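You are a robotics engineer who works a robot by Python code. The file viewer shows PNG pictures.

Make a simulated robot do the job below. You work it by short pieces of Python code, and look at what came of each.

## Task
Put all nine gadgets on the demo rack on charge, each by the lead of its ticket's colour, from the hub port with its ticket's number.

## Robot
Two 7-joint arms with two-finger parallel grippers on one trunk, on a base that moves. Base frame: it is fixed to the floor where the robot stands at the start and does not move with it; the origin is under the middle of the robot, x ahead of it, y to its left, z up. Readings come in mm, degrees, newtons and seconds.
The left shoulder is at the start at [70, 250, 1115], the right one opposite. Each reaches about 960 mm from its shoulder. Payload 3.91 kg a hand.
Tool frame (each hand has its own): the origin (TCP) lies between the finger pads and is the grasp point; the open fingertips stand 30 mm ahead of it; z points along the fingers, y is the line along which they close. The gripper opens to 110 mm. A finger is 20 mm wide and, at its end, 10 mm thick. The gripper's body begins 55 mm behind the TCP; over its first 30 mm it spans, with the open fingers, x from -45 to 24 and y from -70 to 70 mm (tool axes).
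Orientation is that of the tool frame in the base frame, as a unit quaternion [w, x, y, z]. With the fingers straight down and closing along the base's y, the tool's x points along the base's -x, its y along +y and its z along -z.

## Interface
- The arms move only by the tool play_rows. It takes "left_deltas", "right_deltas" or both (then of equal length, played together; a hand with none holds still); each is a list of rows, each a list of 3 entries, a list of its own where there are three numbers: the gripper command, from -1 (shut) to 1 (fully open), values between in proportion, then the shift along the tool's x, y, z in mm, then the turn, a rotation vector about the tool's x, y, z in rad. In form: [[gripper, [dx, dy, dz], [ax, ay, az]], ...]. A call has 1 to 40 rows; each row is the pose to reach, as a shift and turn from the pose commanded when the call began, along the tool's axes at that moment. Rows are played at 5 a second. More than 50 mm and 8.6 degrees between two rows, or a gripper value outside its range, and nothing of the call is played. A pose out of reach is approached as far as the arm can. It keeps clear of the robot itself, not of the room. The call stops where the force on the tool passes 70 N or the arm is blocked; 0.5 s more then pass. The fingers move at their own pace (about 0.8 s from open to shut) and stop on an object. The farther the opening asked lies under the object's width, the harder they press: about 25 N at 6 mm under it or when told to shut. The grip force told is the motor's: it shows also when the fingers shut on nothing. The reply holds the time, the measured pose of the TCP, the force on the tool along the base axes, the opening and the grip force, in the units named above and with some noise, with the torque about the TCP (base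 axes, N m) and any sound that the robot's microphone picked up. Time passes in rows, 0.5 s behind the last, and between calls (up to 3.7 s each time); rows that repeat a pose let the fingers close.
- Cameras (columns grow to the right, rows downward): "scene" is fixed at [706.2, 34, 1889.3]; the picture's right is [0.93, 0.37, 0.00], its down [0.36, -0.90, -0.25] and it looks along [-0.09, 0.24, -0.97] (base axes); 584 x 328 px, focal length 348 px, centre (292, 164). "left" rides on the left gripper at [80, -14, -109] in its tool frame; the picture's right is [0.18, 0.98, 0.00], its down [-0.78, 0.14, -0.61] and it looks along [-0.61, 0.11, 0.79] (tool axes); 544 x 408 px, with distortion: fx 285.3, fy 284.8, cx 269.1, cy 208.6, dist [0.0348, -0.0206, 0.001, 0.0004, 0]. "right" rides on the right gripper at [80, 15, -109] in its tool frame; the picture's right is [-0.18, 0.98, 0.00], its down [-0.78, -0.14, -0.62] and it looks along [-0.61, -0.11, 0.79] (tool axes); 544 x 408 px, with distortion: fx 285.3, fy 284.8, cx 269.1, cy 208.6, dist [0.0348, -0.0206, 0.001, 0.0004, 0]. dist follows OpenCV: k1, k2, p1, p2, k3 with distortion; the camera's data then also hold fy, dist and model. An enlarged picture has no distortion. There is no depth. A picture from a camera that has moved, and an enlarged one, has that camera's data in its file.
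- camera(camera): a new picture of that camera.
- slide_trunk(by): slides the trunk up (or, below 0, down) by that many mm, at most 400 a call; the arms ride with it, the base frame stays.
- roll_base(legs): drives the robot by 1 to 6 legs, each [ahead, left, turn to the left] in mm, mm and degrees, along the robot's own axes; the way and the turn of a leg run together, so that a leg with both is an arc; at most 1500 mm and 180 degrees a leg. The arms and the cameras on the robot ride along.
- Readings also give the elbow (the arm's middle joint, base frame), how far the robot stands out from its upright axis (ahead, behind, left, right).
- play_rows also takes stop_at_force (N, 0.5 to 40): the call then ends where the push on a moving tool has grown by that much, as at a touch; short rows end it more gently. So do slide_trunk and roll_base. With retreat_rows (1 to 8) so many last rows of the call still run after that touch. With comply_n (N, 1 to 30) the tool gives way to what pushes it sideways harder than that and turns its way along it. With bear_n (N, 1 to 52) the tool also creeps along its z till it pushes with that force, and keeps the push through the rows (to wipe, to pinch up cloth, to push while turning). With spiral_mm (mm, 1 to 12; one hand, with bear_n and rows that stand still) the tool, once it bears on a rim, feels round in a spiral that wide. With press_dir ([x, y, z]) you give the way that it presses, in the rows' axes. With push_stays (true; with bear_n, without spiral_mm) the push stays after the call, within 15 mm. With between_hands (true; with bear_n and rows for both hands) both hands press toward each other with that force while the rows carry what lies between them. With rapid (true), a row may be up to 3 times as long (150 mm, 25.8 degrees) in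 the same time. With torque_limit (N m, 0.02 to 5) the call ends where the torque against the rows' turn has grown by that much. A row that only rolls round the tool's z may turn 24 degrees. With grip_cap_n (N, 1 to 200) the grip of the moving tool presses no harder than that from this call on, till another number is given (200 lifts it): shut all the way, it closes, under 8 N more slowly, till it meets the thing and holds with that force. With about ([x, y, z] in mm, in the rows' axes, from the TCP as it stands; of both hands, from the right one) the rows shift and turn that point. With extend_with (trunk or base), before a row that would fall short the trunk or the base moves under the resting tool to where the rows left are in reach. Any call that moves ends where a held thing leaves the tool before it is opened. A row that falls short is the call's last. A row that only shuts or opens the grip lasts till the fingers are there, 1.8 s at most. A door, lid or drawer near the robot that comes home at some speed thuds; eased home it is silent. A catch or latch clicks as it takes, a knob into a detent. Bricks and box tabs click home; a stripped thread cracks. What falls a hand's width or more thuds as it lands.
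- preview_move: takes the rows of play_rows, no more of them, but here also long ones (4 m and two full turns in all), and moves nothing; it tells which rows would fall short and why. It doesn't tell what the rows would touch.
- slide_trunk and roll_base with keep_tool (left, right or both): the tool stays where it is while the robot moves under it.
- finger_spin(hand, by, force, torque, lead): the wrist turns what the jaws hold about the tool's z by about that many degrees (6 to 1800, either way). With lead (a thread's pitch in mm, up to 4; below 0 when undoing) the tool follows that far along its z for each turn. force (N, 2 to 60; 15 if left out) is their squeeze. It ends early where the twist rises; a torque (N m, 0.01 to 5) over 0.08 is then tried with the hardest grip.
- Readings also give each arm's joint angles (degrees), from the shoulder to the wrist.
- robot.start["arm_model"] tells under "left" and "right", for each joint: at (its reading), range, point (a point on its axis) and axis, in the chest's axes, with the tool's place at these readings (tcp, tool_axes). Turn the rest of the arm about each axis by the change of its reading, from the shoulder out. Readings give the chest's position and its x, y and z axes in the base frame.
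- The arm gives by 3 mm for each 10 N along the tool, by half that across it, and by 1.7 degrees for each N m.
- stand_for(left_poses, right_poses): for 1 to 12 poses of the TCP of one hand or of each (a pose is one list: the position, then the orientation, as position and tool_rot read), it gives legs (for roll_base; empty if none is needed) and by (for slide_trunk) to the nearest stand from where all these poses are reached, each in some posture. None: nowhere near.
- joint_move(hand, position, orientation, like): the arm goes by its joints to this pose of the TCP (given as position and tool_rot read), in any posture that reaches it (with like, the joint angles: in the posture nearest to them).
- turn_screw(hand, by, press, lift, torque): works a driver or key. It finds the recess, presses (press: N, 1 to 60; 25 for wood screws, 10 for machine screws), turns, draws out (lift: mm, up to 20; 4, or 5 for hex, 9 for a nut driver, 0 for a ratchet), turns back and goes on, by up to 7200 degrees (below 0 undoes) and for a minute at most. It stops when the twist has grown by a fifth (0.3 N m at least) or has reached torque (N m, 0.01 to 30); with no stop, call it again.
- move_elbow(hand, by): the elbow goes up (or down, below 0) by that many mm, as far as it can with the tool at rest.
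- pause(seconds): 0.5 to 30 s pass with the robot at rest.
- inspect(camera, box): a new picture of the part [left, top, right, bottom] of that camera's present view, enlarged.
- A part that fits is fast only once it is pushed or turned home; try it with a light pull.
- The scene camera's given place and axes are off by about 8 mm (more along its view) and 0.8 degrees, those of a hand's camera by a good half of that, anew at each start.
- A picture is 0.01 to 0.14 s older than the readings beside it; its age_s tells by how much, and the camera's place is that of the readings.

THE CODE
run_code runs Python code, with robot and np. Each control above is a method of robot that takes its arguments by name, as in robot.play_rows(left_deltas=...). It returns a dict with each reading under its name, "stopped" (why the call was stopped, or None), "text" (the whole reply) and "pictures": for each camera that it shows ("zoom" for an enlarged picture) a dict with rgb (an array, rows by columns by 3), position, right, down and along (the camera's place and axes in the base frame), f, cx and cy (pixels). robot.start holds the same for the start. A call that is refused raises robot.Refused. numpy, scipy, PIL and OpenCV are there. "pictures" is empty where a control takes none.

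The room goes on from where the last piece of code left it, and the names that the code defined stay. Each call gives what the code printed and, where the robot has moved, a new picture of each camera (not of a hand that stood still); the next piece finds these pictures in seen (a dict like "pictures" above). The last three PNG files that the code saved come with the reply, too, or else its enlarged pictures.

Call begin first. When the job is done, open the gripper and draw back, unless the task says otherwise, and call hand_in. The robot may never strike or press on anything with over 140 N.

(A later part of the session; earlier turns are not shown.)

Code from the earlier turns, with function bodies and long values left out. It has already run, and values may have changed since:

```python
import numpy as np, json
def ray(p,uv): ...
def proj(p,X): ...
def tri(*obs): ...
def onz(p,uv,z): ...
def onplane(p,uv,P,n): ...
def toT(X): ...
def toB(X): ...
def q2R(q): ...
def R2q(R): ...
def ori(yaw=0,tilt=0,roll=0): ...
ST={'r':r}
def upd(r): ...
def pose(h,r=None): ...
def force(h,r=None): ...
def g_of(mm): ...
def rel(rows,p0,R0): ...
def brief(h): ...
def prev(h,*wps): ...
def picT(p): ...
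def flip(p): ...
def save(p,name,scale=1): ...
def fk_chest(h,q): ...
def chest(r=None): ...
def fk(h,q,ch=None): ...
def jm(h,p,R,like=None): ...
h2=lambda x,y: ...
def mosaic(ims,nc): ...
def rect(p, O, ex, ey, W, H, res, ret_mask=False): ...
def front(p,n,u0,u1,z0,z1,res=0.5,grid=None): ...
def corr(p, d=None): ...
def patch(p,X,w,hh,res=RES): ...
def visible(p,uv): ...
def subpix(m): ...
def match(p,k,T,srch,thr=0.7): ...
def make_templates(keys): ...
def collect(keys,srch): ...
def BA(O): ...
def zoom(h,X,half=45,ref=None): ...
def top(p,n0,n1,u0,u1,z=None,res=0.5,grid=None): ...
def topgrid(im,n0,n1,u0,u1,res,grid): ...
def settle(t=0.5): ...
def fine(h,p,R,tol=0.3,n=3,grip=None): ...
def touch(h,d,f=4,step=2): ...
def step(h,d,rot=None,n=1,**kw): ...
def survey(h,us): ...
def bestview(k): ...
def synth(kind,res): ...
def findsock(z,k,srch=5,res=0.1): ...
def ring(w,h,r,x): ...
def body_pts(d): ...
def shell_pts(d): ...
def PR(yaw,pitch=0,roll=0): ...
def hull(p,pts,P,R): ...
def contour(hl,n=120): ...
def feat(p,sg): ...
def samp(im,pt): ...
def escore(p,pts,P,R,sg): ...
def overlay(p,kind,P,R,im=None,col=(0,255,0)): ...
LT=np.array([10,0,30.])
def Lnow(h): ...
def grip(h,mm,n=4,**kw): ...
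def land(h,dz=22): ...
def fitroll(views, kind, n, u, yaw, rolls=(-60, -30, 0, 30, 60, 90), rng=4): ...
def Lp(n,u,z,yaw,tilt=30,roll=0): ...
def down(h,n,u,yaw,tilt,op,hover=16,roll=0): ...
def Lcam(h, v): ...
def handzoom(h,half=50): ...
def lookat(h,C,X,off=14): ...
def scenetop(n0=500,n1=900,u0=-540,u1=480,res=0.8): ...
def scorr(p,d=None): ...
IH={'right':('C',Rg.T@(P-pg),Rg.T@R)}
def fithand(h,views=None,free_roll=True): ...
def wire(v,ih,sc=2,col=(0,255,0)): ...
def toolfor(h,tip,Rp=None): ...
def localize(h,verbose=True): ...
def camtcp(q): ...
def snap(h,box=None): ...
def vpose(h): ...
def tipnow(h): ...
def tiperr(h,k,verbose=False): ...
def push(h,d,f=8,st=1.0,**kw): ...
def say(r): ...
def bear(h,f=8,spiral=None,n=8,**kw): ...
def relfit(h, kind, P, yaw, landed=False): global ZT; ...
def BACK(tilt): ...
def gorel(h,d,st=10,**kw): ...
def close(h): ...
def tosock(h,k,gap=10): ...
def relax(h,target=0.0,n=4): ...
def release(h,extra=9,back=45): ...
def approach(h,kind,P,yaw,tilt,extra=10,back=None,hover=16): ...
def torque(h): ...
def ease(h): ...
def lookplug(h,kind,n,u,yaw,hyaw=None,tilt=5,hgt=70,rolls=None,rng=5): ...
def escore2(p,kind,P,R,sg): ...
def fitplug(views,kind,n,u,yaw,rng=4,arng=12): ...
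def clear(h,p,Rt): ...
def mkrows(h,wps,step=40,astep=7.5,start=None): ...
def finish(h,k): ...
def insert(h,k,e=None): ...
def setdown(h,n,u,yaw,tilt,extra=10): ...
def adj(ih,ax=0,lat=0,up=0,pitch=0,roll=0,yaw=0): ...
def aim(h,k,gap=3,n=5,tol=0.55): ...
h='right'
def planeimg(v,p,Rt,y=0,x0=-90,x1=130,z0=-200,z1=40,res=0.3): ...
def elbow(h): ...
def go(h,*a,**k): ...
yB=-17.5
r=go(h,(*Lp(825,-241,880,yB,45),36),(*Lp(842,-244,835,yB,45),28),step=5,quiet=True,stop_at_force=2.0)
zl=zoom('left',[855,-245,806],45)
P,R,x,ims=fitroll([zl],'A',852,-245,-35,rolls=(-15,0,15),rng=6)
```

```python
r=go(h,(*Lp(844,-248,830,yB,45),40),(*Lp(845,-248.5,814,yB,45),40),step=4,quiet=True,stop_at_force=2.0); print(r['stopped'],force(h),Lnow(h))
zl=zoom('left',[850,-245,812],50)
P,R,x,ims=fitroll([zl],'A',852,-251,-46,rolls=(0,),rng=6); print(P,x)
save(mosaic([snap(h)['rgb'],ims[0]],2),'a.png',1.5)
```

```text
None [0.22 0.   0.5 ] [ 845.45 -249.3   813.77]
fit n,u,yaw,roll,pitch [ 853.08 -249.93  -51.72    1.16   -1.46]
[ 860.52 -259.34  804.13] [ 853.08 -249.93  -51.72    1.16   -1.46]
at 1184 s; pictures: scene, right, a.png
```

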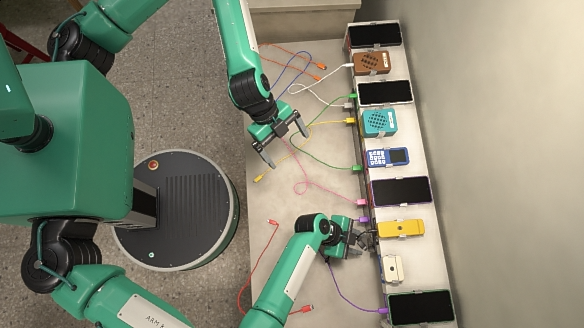

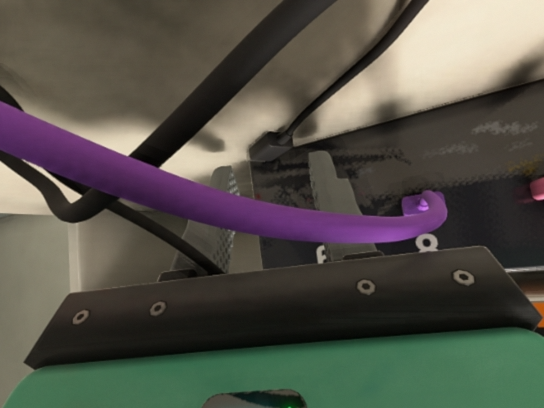

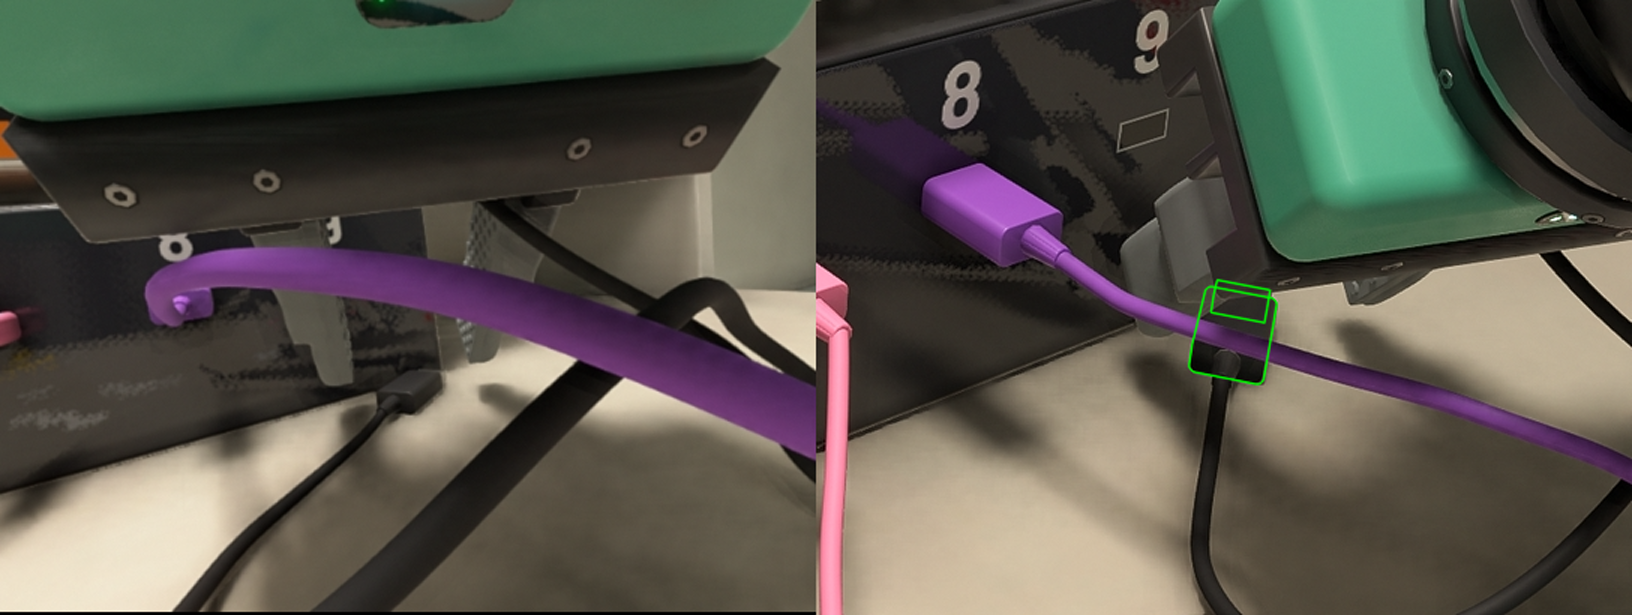

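```python
f_=np.array([np.cos(np.radians(yB)),np.sin(np.radians(yB)),0]);l_=np.array([-f_[1],f_[0],0])
c=np.array([853,-250,0.])
Lg=c-f_*11+l_*0
r=go(h,(*Lp(Lg[0],Lg[1],808,yB,45),44),step=3,quiet=True,stop_at_force=2.5)
r=gorel(h,[0,0,-11],st=1.2,stop_at_force=3); print(r['stopped'],Lnow(h),force(h))
step(h,[0,0,1.0],n=2)
ims=[handzoom(h,45)['rgb']]
r=gorel(h,-l_*17,st=2,stop_at_force=3); print(r['stopped'],Lnow(h),force(h))
ims.append(handzoom(h,45)['rgb'])
save(mosaic(ims,2),'a.png',1.5)
```

```text
stopped in row 10 (right hand): the force on the tool changed by as much as was asked; the commanded pose now lies on the row's line, as far along as the tool got [ 840.42 -245.78  799.13] [ 0.22 -0.45  0.7 ]
None [ 836.31 -263.25  801.33] [-0.27 -0.31  0.6 ]
at 1191 s; pictures: scene, right, a.png
```

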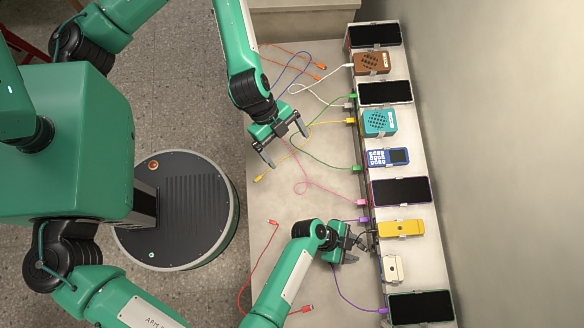

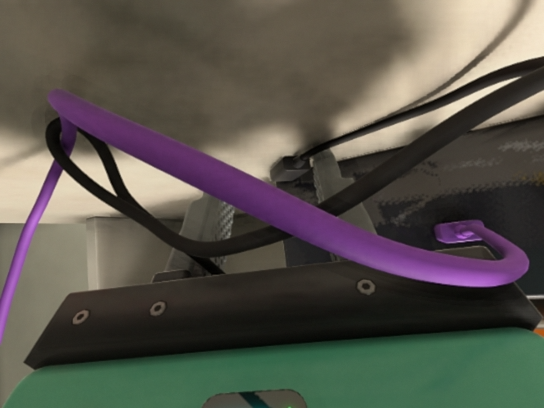

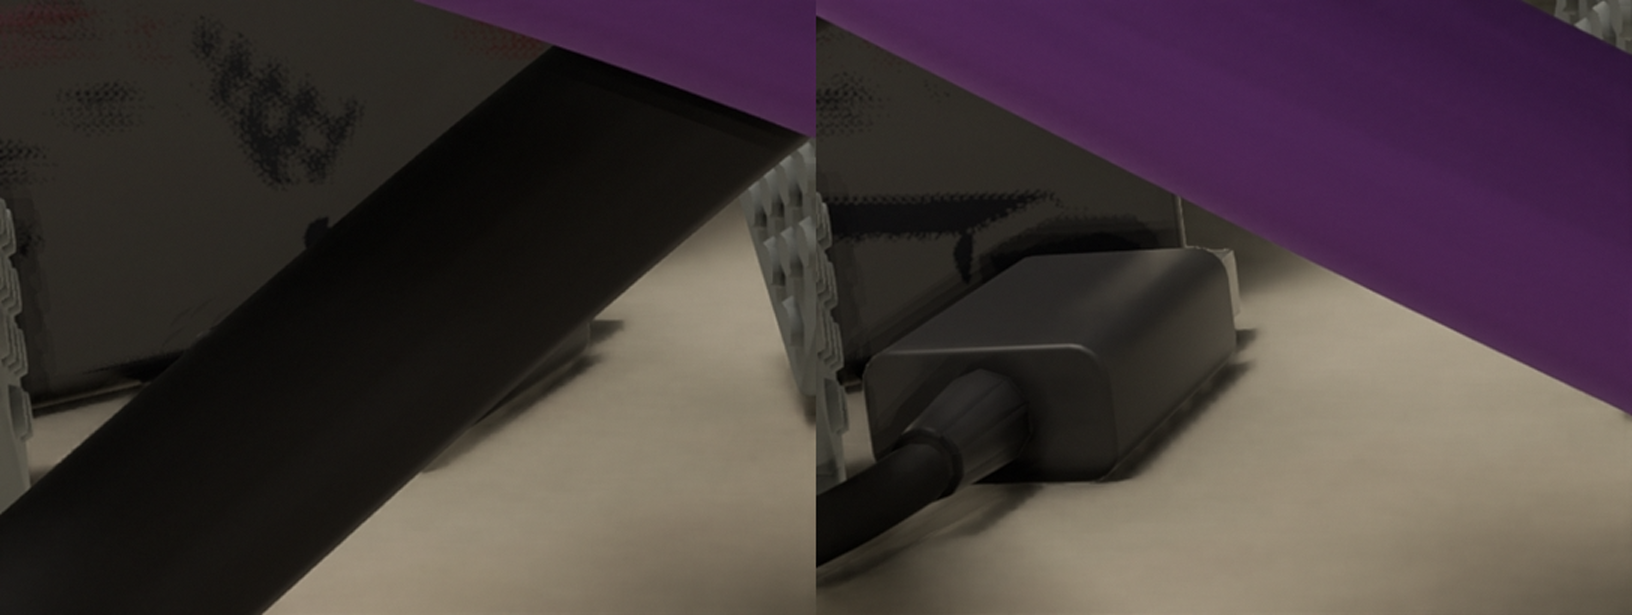

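```python
zr=handzoom(h,45); zl=zoom('left',[850,-250,812],50)
P,R,x=fitplug([zr],'A',852,-256,-38,rng=6,arng=14); print(P,x)
p,Rt=zr['tcp'];L=p+Rt@LT;print(L,(P-L)@f_,(P-R[:,0]*12-L)@l_)
g=lambda im:(255*(im/255.)**0.6).astype(np.uint8)
save(mosaic([g(overlay(zr,'A',P,R)),g(overlay(zl,'A',P,R))],2),'a.png',1.5)
```

```text
[ 865.13 -266.63  804.  ] [ 855.96 -258.89  -40.21]
[ 838.12 -262.83  801.11] 26.89593529324016 9.127458579010682
at 1191 s; pictures: a.png
```

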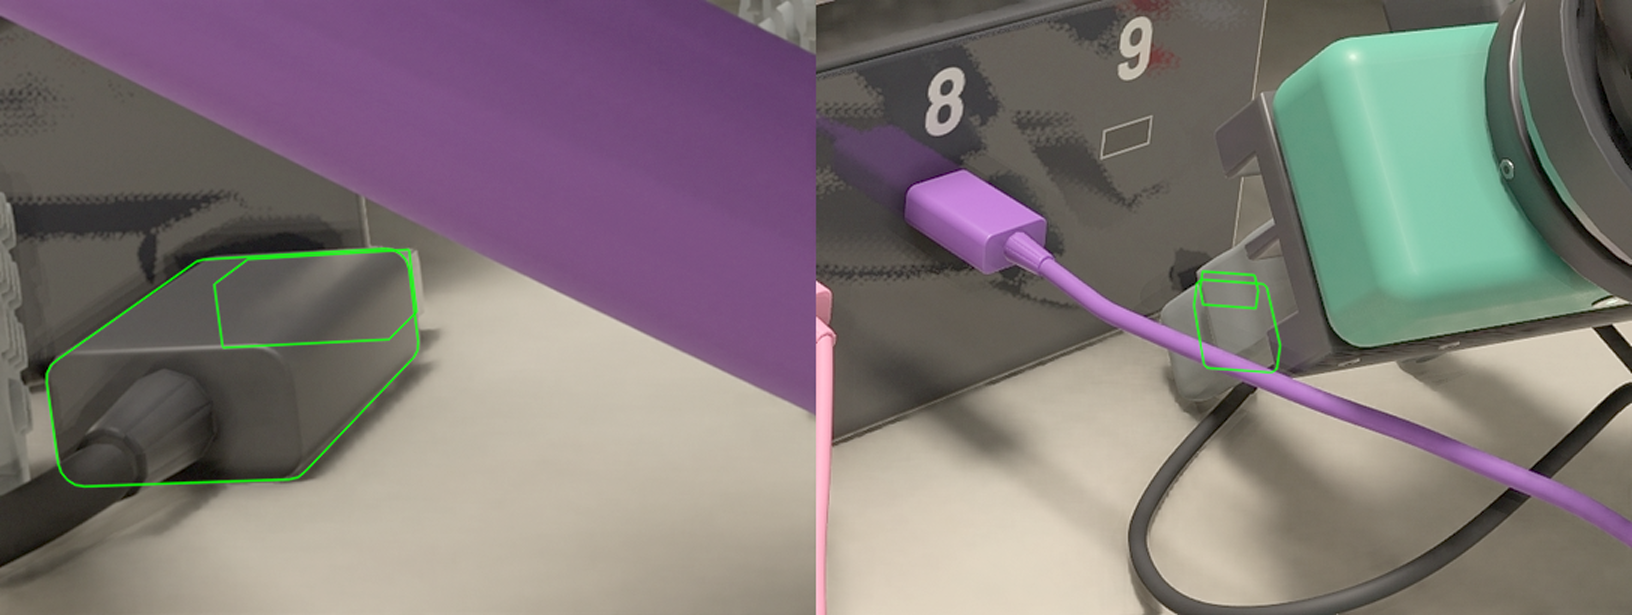

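```python
Lc=Lnow(h); yB=-22.5
r=gorel(h,l_*9,st=3,stop_at_force=3)
grip(h,31,n=3)
Lc=Lnow(h)+f_*8
r=go(h,Lp(Lc[0],Lc[1],Lc[2],yB,45),step=2,astep=1.5,quiet=True,stop_at_force=3); print(r['stopped'],Lnow(h),force(h))
ims=[g(handzoom(h,45)['rgb'])]
grip(h,0,n=8,grip_cap_n=3); print(ST['r']['right_opening'])
ims.append(g(handzoom(h,45)['rgb']))
save(mosaic(ims,2),'a.png',1.5)
```

```text
None [ 847.44 -256.08  801.5 ] [-0.4   0.09 -0.9 ]
17.8
at 1197 s; pictures: scene, right, a.png
```

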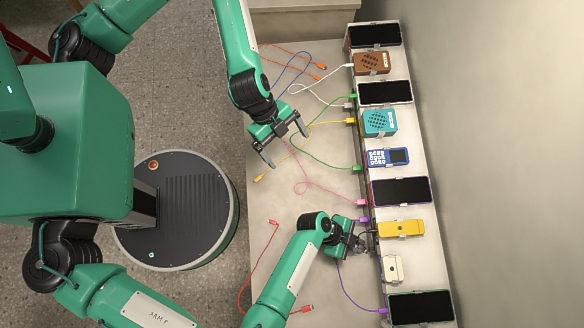

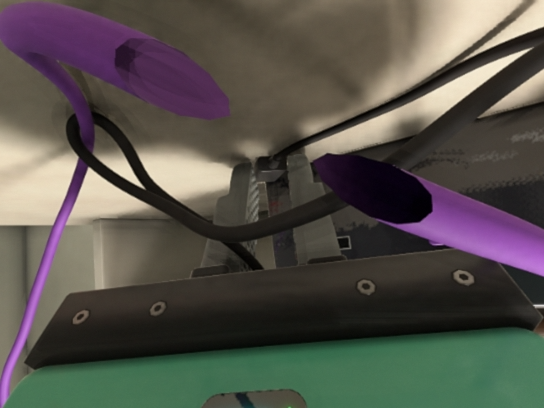

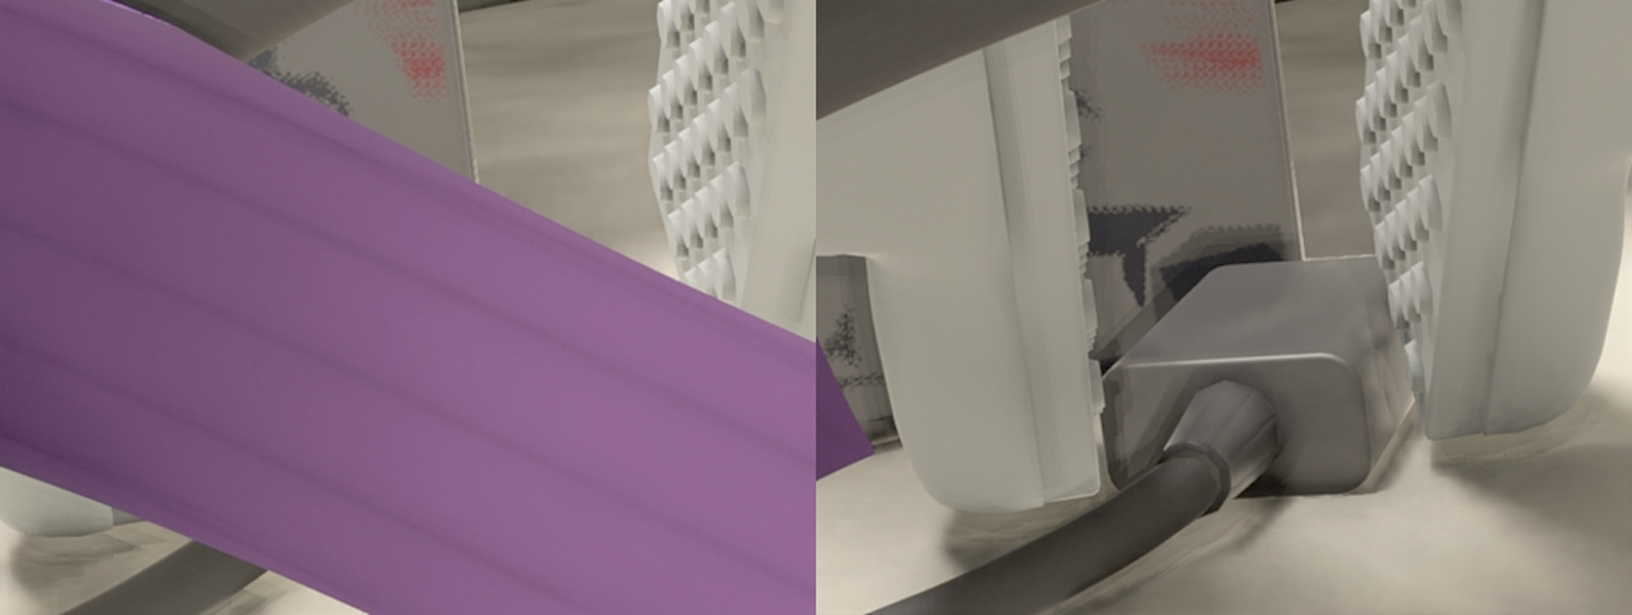

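```python
r=gorel(h,[-8,0,0],st=2,stop_at_force=3)
ims=[g(handzoom(h,45)['rgb'])]; print(ST['r']['right_opening'])
grip(h,0,n=4,grip_cap_n=8); print(ST['r']['right_opening'])
grip(h,0,n=4,grip_cap_n=200); print(ST['r']['right_opening'],force(h))
ims.append(g(handzoom(h,45)['rgb']))
save(mosaic(ims,2),'a.png',1.5)
```

```text
16.5
16.1
15.1 [ 0.71  1.66 -0.2 ]
at 1200 s; pictures: scene, right, a.png
```

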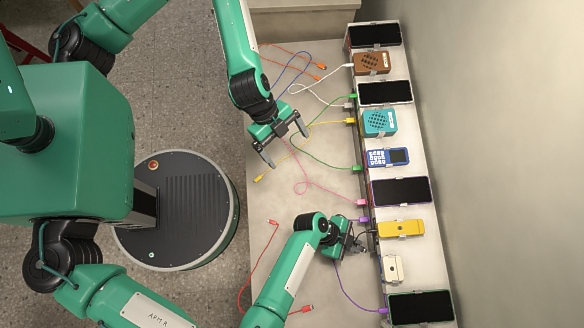

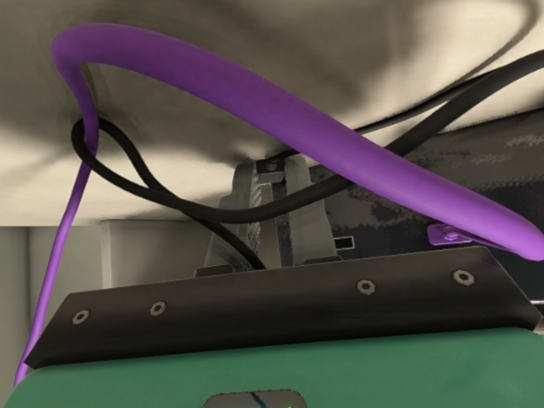

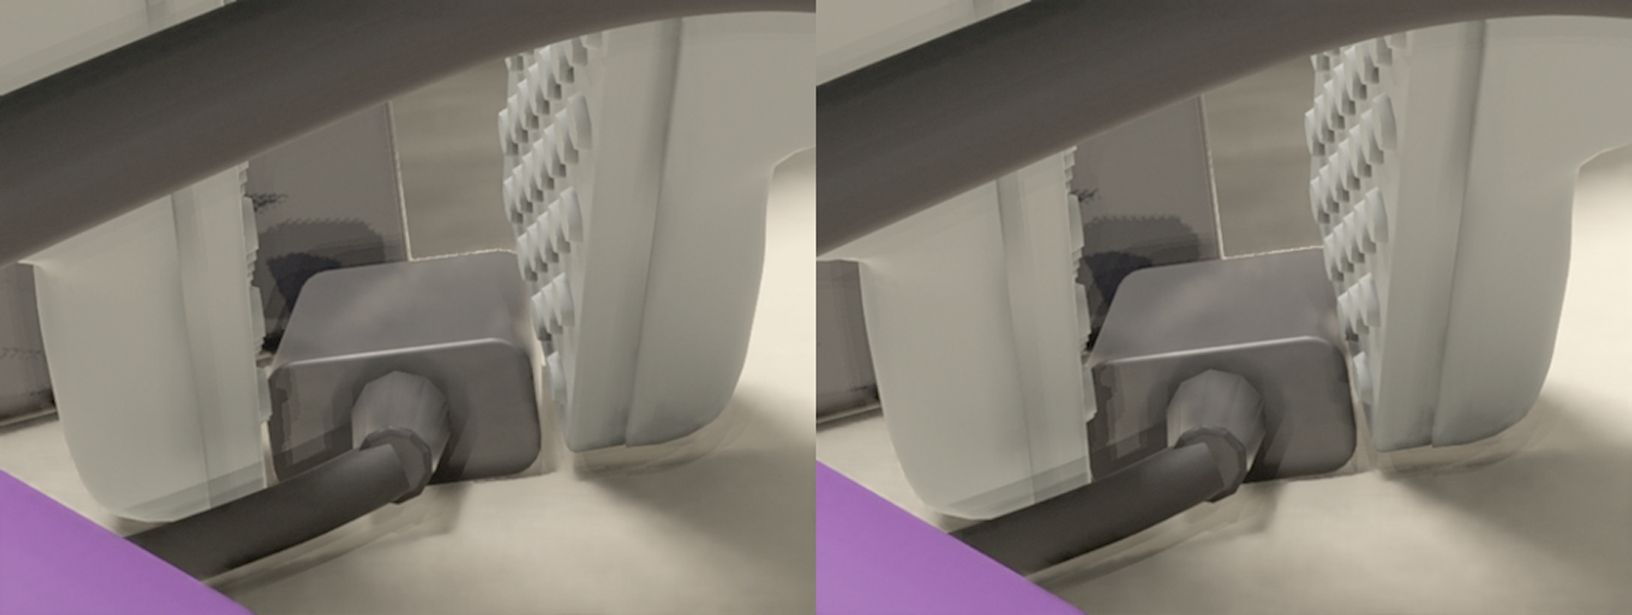

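```python
zr=handzoom(h,45);p,Rt=zr['tcp'];L=p+Rt@LT
f_=-Rt[:,0].copy();f_[2]=0;f_/=np.linalg.norm(f_);l_=np.array([-f_[1],f_[0],0])
c=L+f_*9
P,R,x=fitplug([zr],'A',c[0],c[1],yB,rng=3,arng=6); print(P,x,L,(P-L)@f_,(P-R[:,0]*12-L)@l_, np.degrees(np.arctan2(f_[1],f_[0])))
t=Rt.T@(P-p);t[1]=0;IH[h]=('A',t,ori(0,45).T)
save(mosaic([g(overlay(zr,'A',P,R)),wire(zr,IH[h],1)],2),'a.png',1.5)
```

```text
[ 858.41 -268.43  804.  ] [ 848.21 -262.11  -31.77] [ 840.01 -256.82  799.95] 21.425446002502678 -1.8090552264835298 -22.15735036679934
at 1200 s; pictures: a.png
```

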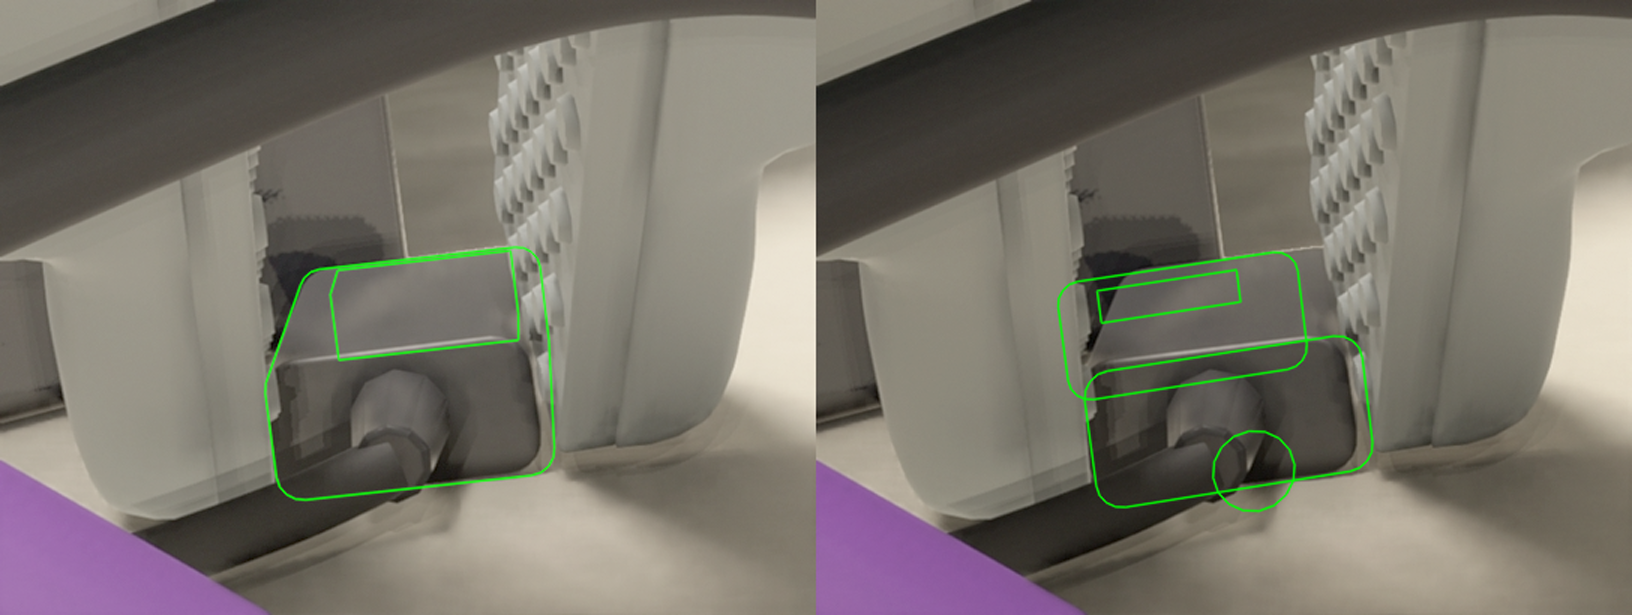

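```python
r=gorel(h,[-10,0,0.5],st=2.5,stop_at_force=3)
grip(h,22,n=4)
ims=[g(handzoom(h,45)['rgb'])]
r=gorel(h,f_*7,st=1.5,stop_at_force=3); print(r['stopped'])
r=gorel(h,[0,0,-5],st=1,stop_at_force=3); print(r['stopped'],Lnow(h))
ims.append(g(handzoom(h,45)['rgb']))
zr=handzoom(h,45);p,Rt=zr['tcp'];L=p+Rt@LT;c=L+f_*5
P,R,x=fitplug([zr],'A',c[0],c[1],yB-5,rng=3,arng=8); print(P,x,L,(P-L)@f_,(P-R[:,0]*12-L)@l_)
ims.append(g(overlay(zr,'A',P,R)))
save(mosaic(ims,3),'a.png',1.0)
```

```text
None
stopped in row 5 (right hand): the force on the tool changed by as much as was asked; the commanded pose now lies on the row's line, as far along as the tool got [ 835.05 -259.57  799.23]
[ 847.93 -262.18  804.  ] [ 836.05 -260.49   -8.09] [ 835.88 -259.07  799.39] 12.336906534132034 -1.2434738546077135
at 1206 s; pictures: scene, right, a.png
```

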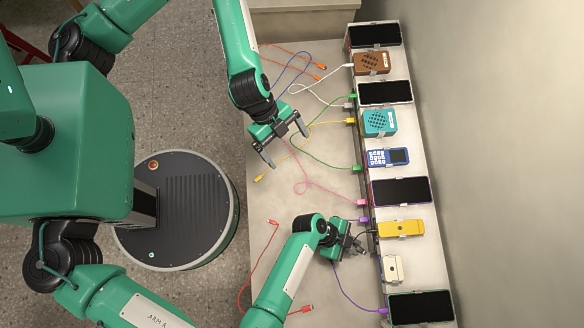

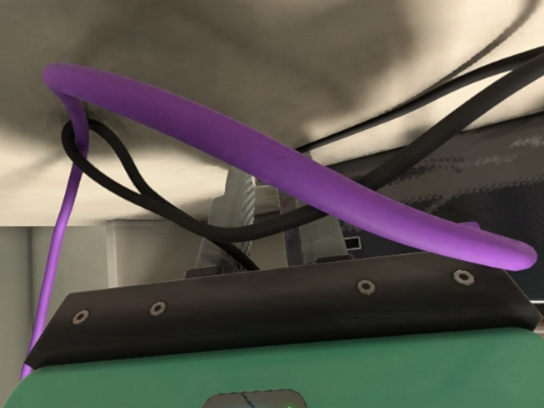

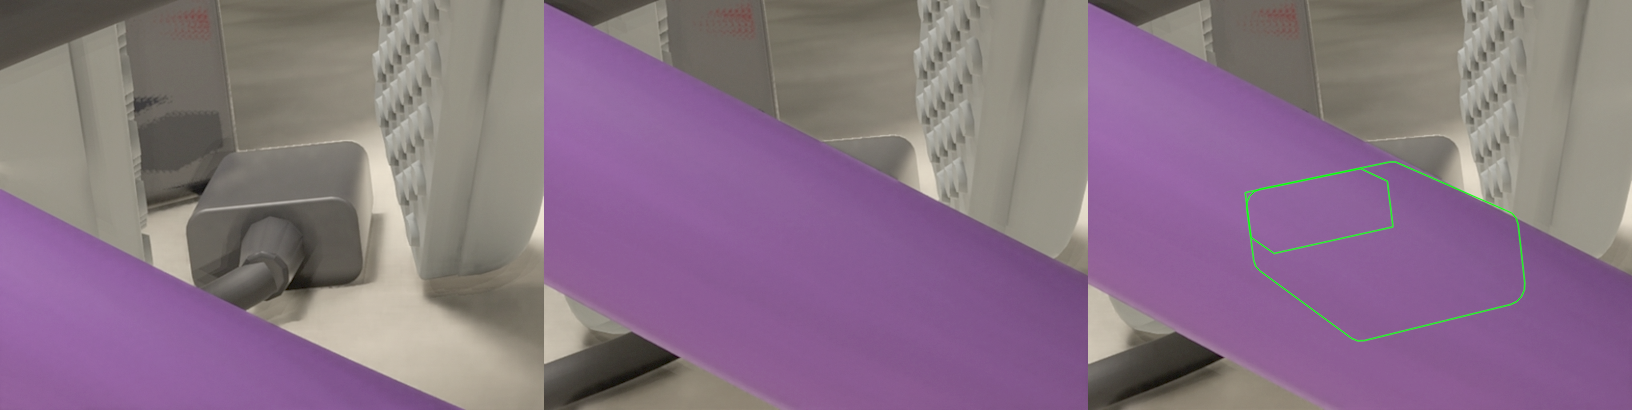

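```python
step(h,[0,0,0.4],n=2)
close(h)
r=gorel(h,[-4,0,25],st=4,stop_at_force=2.5); print(r['stopped'],force(h))
t=ori(0,45).T@(np.array([17.5,0,4]))+LT; IH[h]=('A',t,ori(0,45).T)
save(mosaic([snap(h)['rgb'],wire(handzoom(h,45),IH[h],1)],2),'a.png',1.5)
```

```text
closed 4.5 4.5 4.4 [-2.68 -0.67 -0.4 ]
None [-0.67  0.22  0.7 ]
at 1212 s; pictures: scene, right, a.png
```

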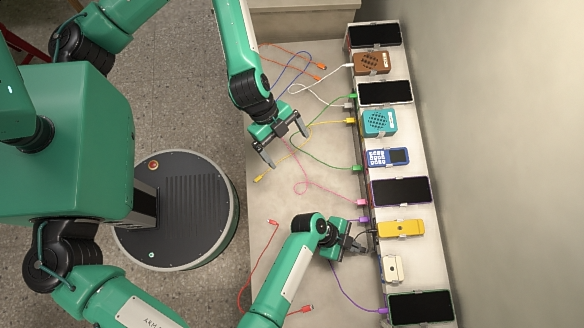

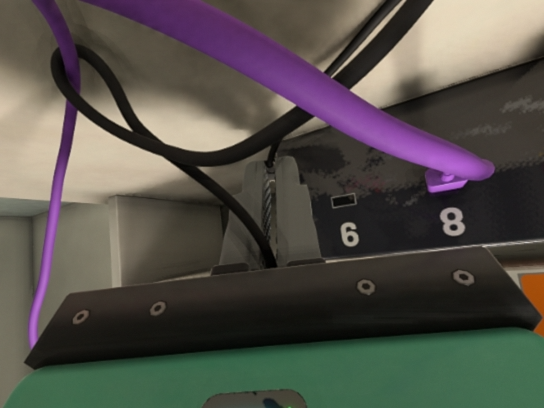

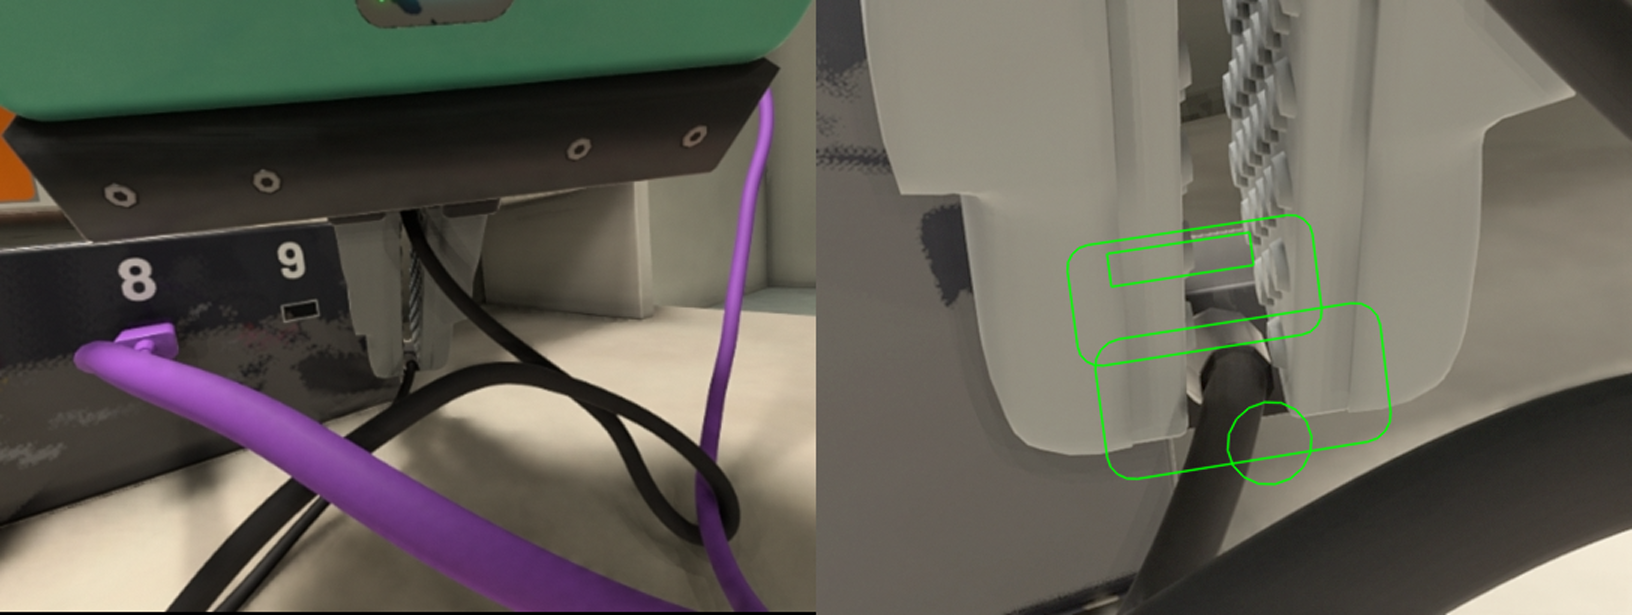

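```python
r=go(h,Lp(790,-250,822,-12,45),step=4,astep=2,quiet=True,stop_at_force=2.0); print(r['stopped'],force(h))
r=go(h,Lp(790,-250,807,-12,45),step=3,quiet=True,stop_at_force=2.5)
r=gorel(h,[0,0,-10],st=1.2,stop_at_force=3); print(r['stopped'],Lnow(h))
ims=[snap(h)['rgb']]
grip(h,24,n=5,grip_cap_n=200); settle(0.6)
ims+=[snap(h)['rgb'],g(handzoom(h,45)['rgb']),zoom('left',[800,-240,820],90)['rgb']]
save(mosaic(ims,2),'a.png',1.4)
```

```text
stopped in row 5 (right hand): the force on the tool changed by as much as was asked; the commanded pose now lies on the row's line, as far along as the tool got [ 1.03 -0.18  1.3 ]
stopped in row 8 (right hand): the force on the tool changed by as much as was asked; the commanded pose now lies on the row's line, as far along as the tool got [ 789.47 -249.88  801.83]
at 1220 s; pictures: scene, right, a.png
```

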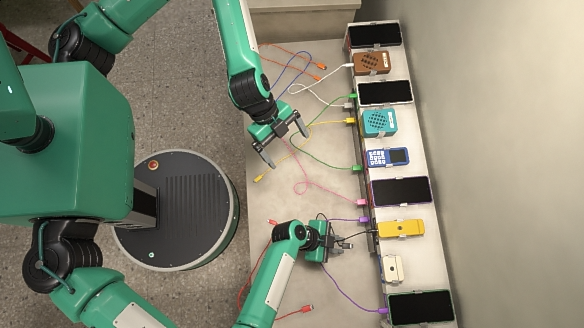

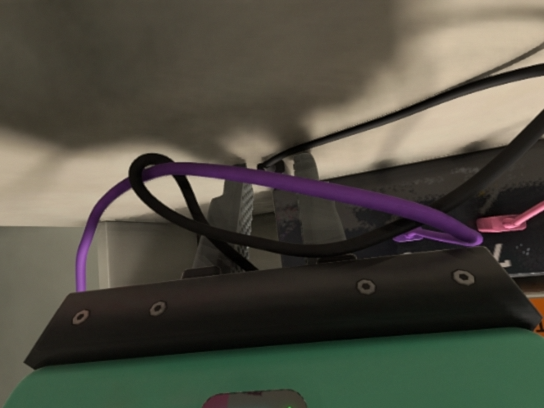

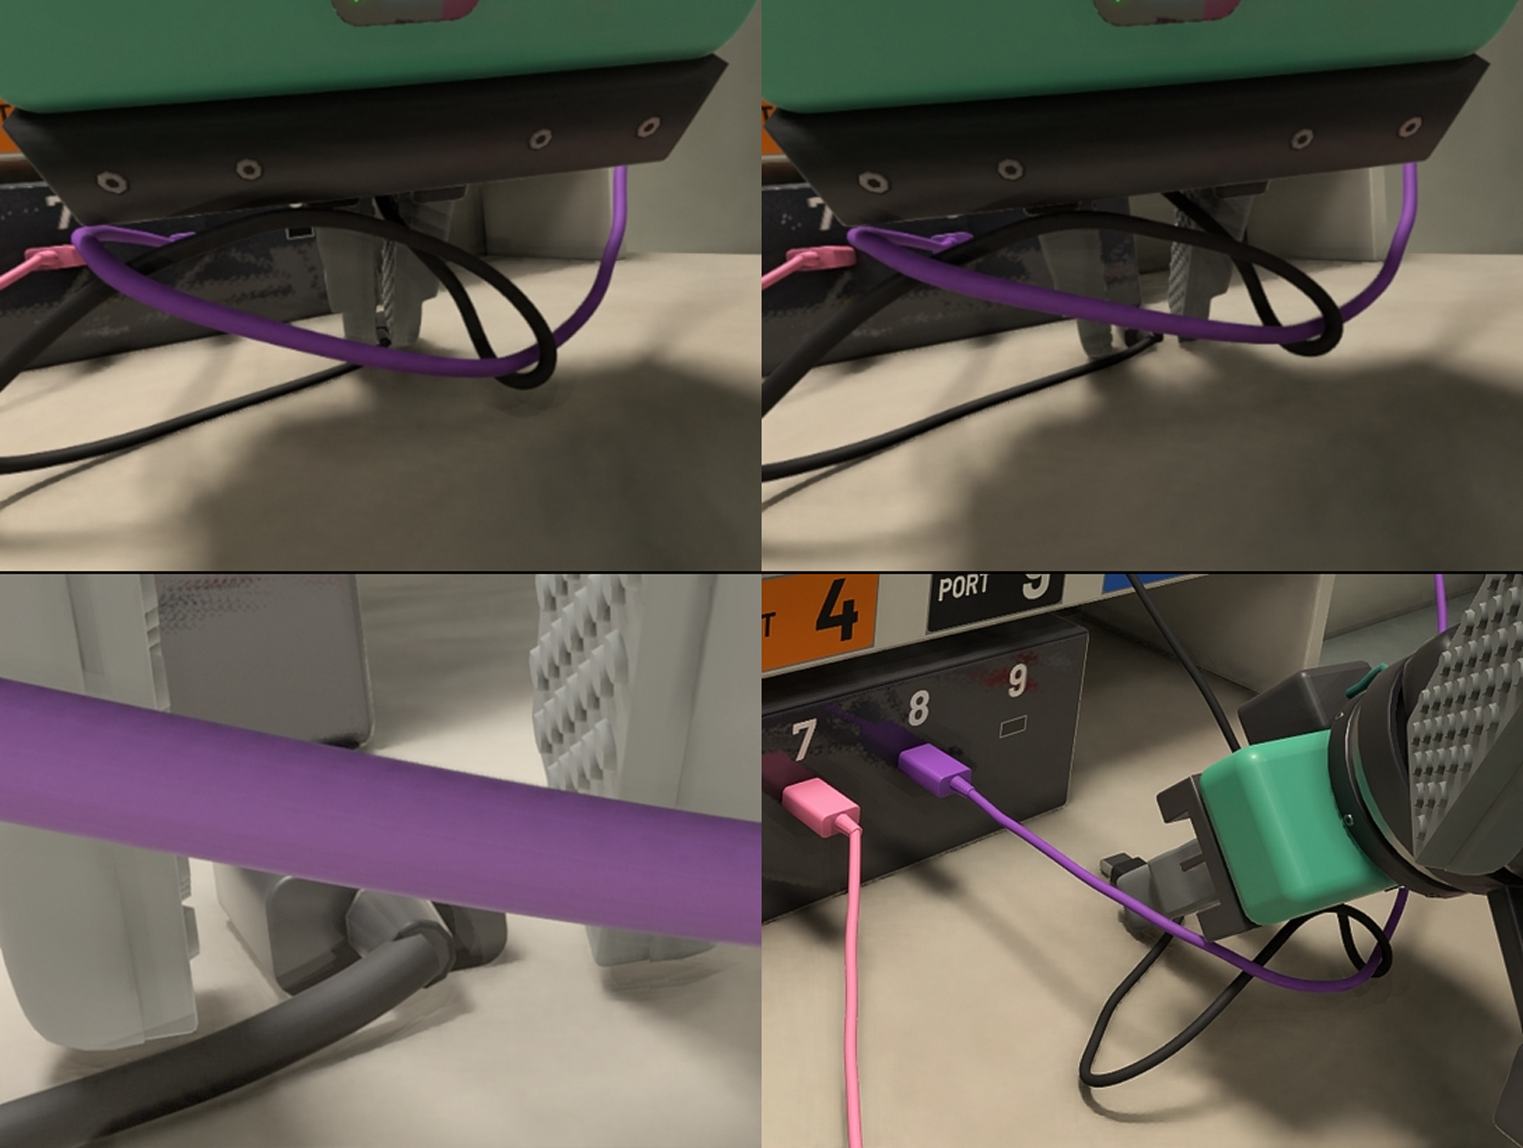

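```python
r=gorel(h,[0,0,14],st=3,stop_at_force=3)
Lc=Lnow(h); r=go(h,(*Lp(Lc[0]+8,Lc[1]-1,816,-4,45),28),step=3,astep=2,quiet=True,stop_at_force=3); print(r['stopped'],force(h))
zr=zoom(h,[812,-252,804],45); zl=zoom('left',[812,-252,804],45)
P,R,x=fitplug([zr],'A',812,-252,-2,rng=7,arng=14); print(P,x)
save(mosaic([g(overlay(zr,'A',P,R)),g(overlay(zl,'A',P,R))],2),'a.png',1.5)
```

```text
None [-0.36  0.4  -0.2 ]
[ 819.4  -253.35  804.  ] [ 807.47 -252.09   -6.02]
at 1223 s; pictures: scene, right, a.png
```

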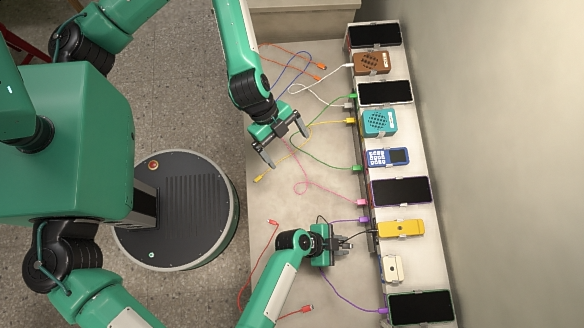

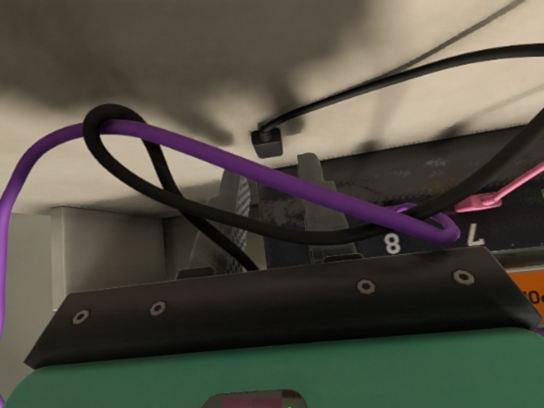

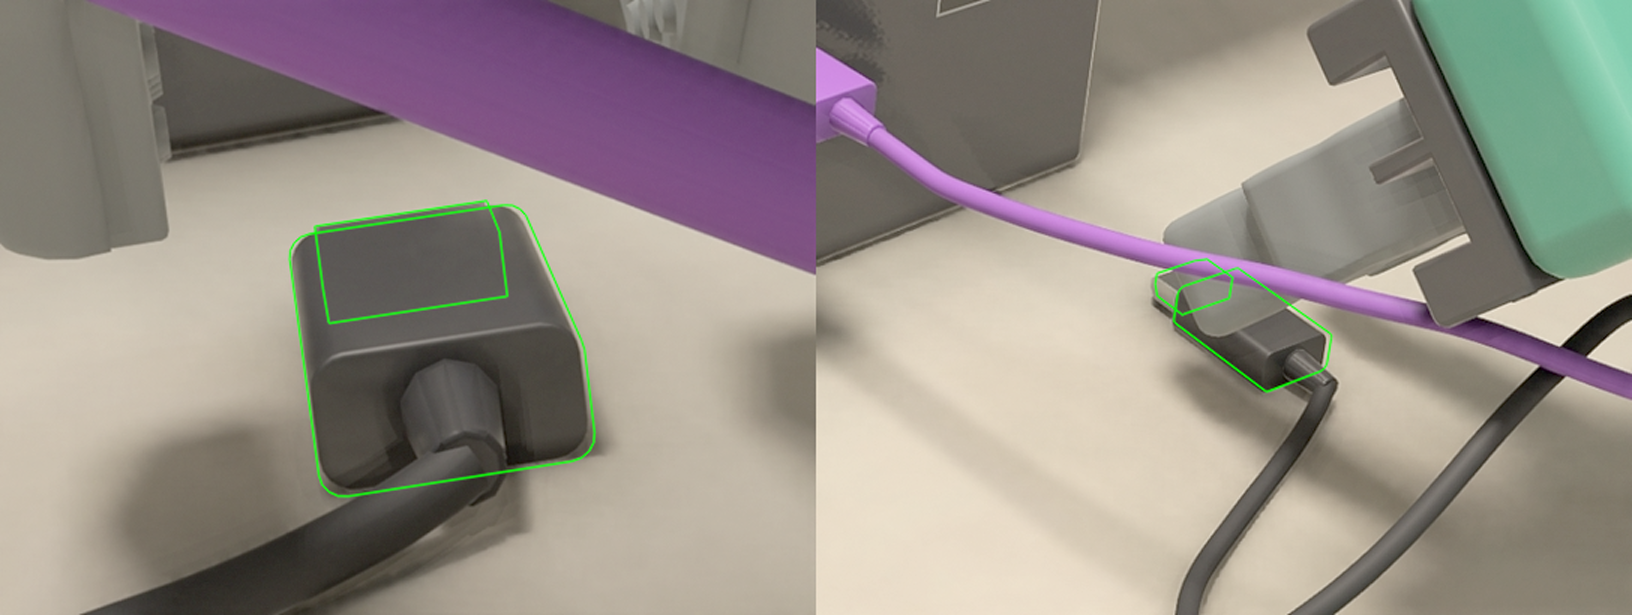

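```python
P,R,x=fitplug([zr,zl],'A',808,-252,-6,rng=2,arng=0); print(P,x)
yB=x[2]; f_=PR(yB)[:,0]; l_=PR(yB)[:,1]
p,Rt=zr['tcp'];L=p+Rt@LT; d=(P-f_*16.4)-L; d[2]=0; print(d)
hy=np.degrees(np.arctan2(-Rt[1,0],-Rt[0,0]))
step(h,d,rot=[0,0,yB-hy],n=3)
step(h,[0,0,-8],n=2)
r=gorel(h,[0,0,-12],st=1.2,stop_at_force=3.5); print(r['stopped'],Lnow(h))
zr=handzoom(h,45);p,Rt=zr['tcp'];L=p+Rt@LT; print((P-L)@f_,(P-f_*14-L)@l_)
zl=zoom('left',[812,-252,804],45)
save(mosaic([g(overlay(zr,'A',P,R)),g(overlay(zl,'A',P,R))],2),'a.png',1.5)
```

```text
[ 819.52 -252.74  804.  ] [ 807.57 -251.64   -5.25]
[ 3.82 -0.17  0.  ]
stopped in row 10 (right hand): the force on the tool changed by as much as was asked; the commanded pose now lies on the row's line, as far along as the tool got [ 801.94 -251.17  799.36]
16.95867031660581 -0.00087686053348305
at 1227 s; pictures: scene, right, a.png
```

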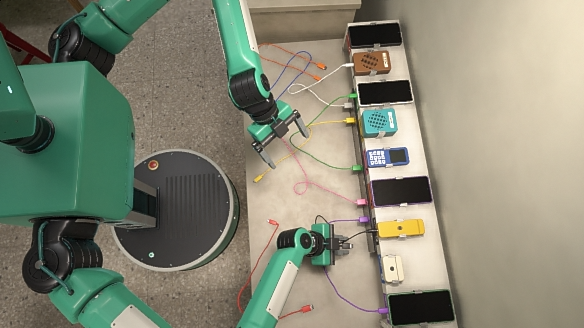

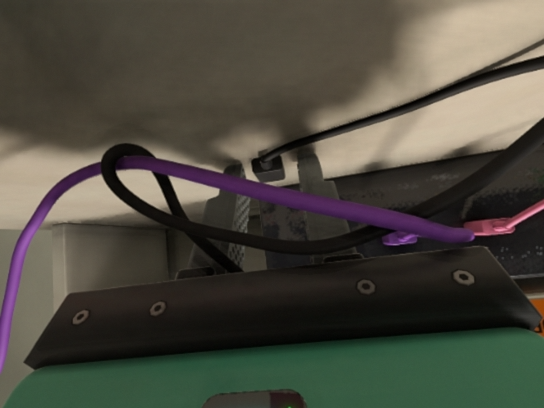

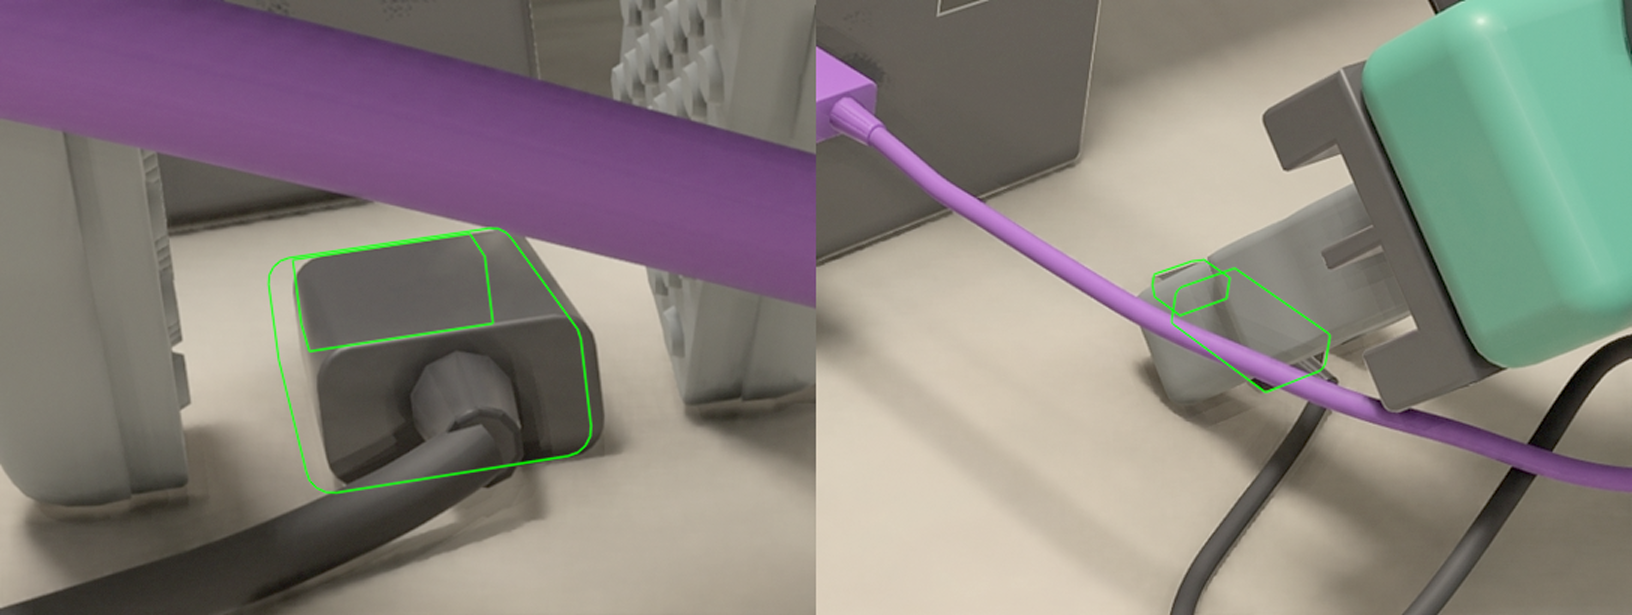

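```python
step(h,-l_*0.7+[0,0,0.2],n=2)
close(h)
r=gorel(h,[0,0,42],st=5,stop_at_force=3); print(r['stopped'],force(h))
t=ori(0,45).T@(np.array([17.8,0,4.0]))+LT; IH[h]=('A',t,ori(0,45).T)
p,Rt=pose(h);zl=zoom('left',p+Rt@t,45)
zr=handzoom(h,45);p,Rt=zr['tcp']
save(mosaic([wire(zr,IH[h],1),g(overlay(zl,'A',p+Rt@t,Rt@IH[h][2]))],2),'a.png',1.5)
```

```text
closed 15.6 15.1 24.9 [ 0.9  -0.89  0.9 ]
None [ 0.36  0.05 -0.7 ]
at 1233 s; pictures: scene, right, a.png
```

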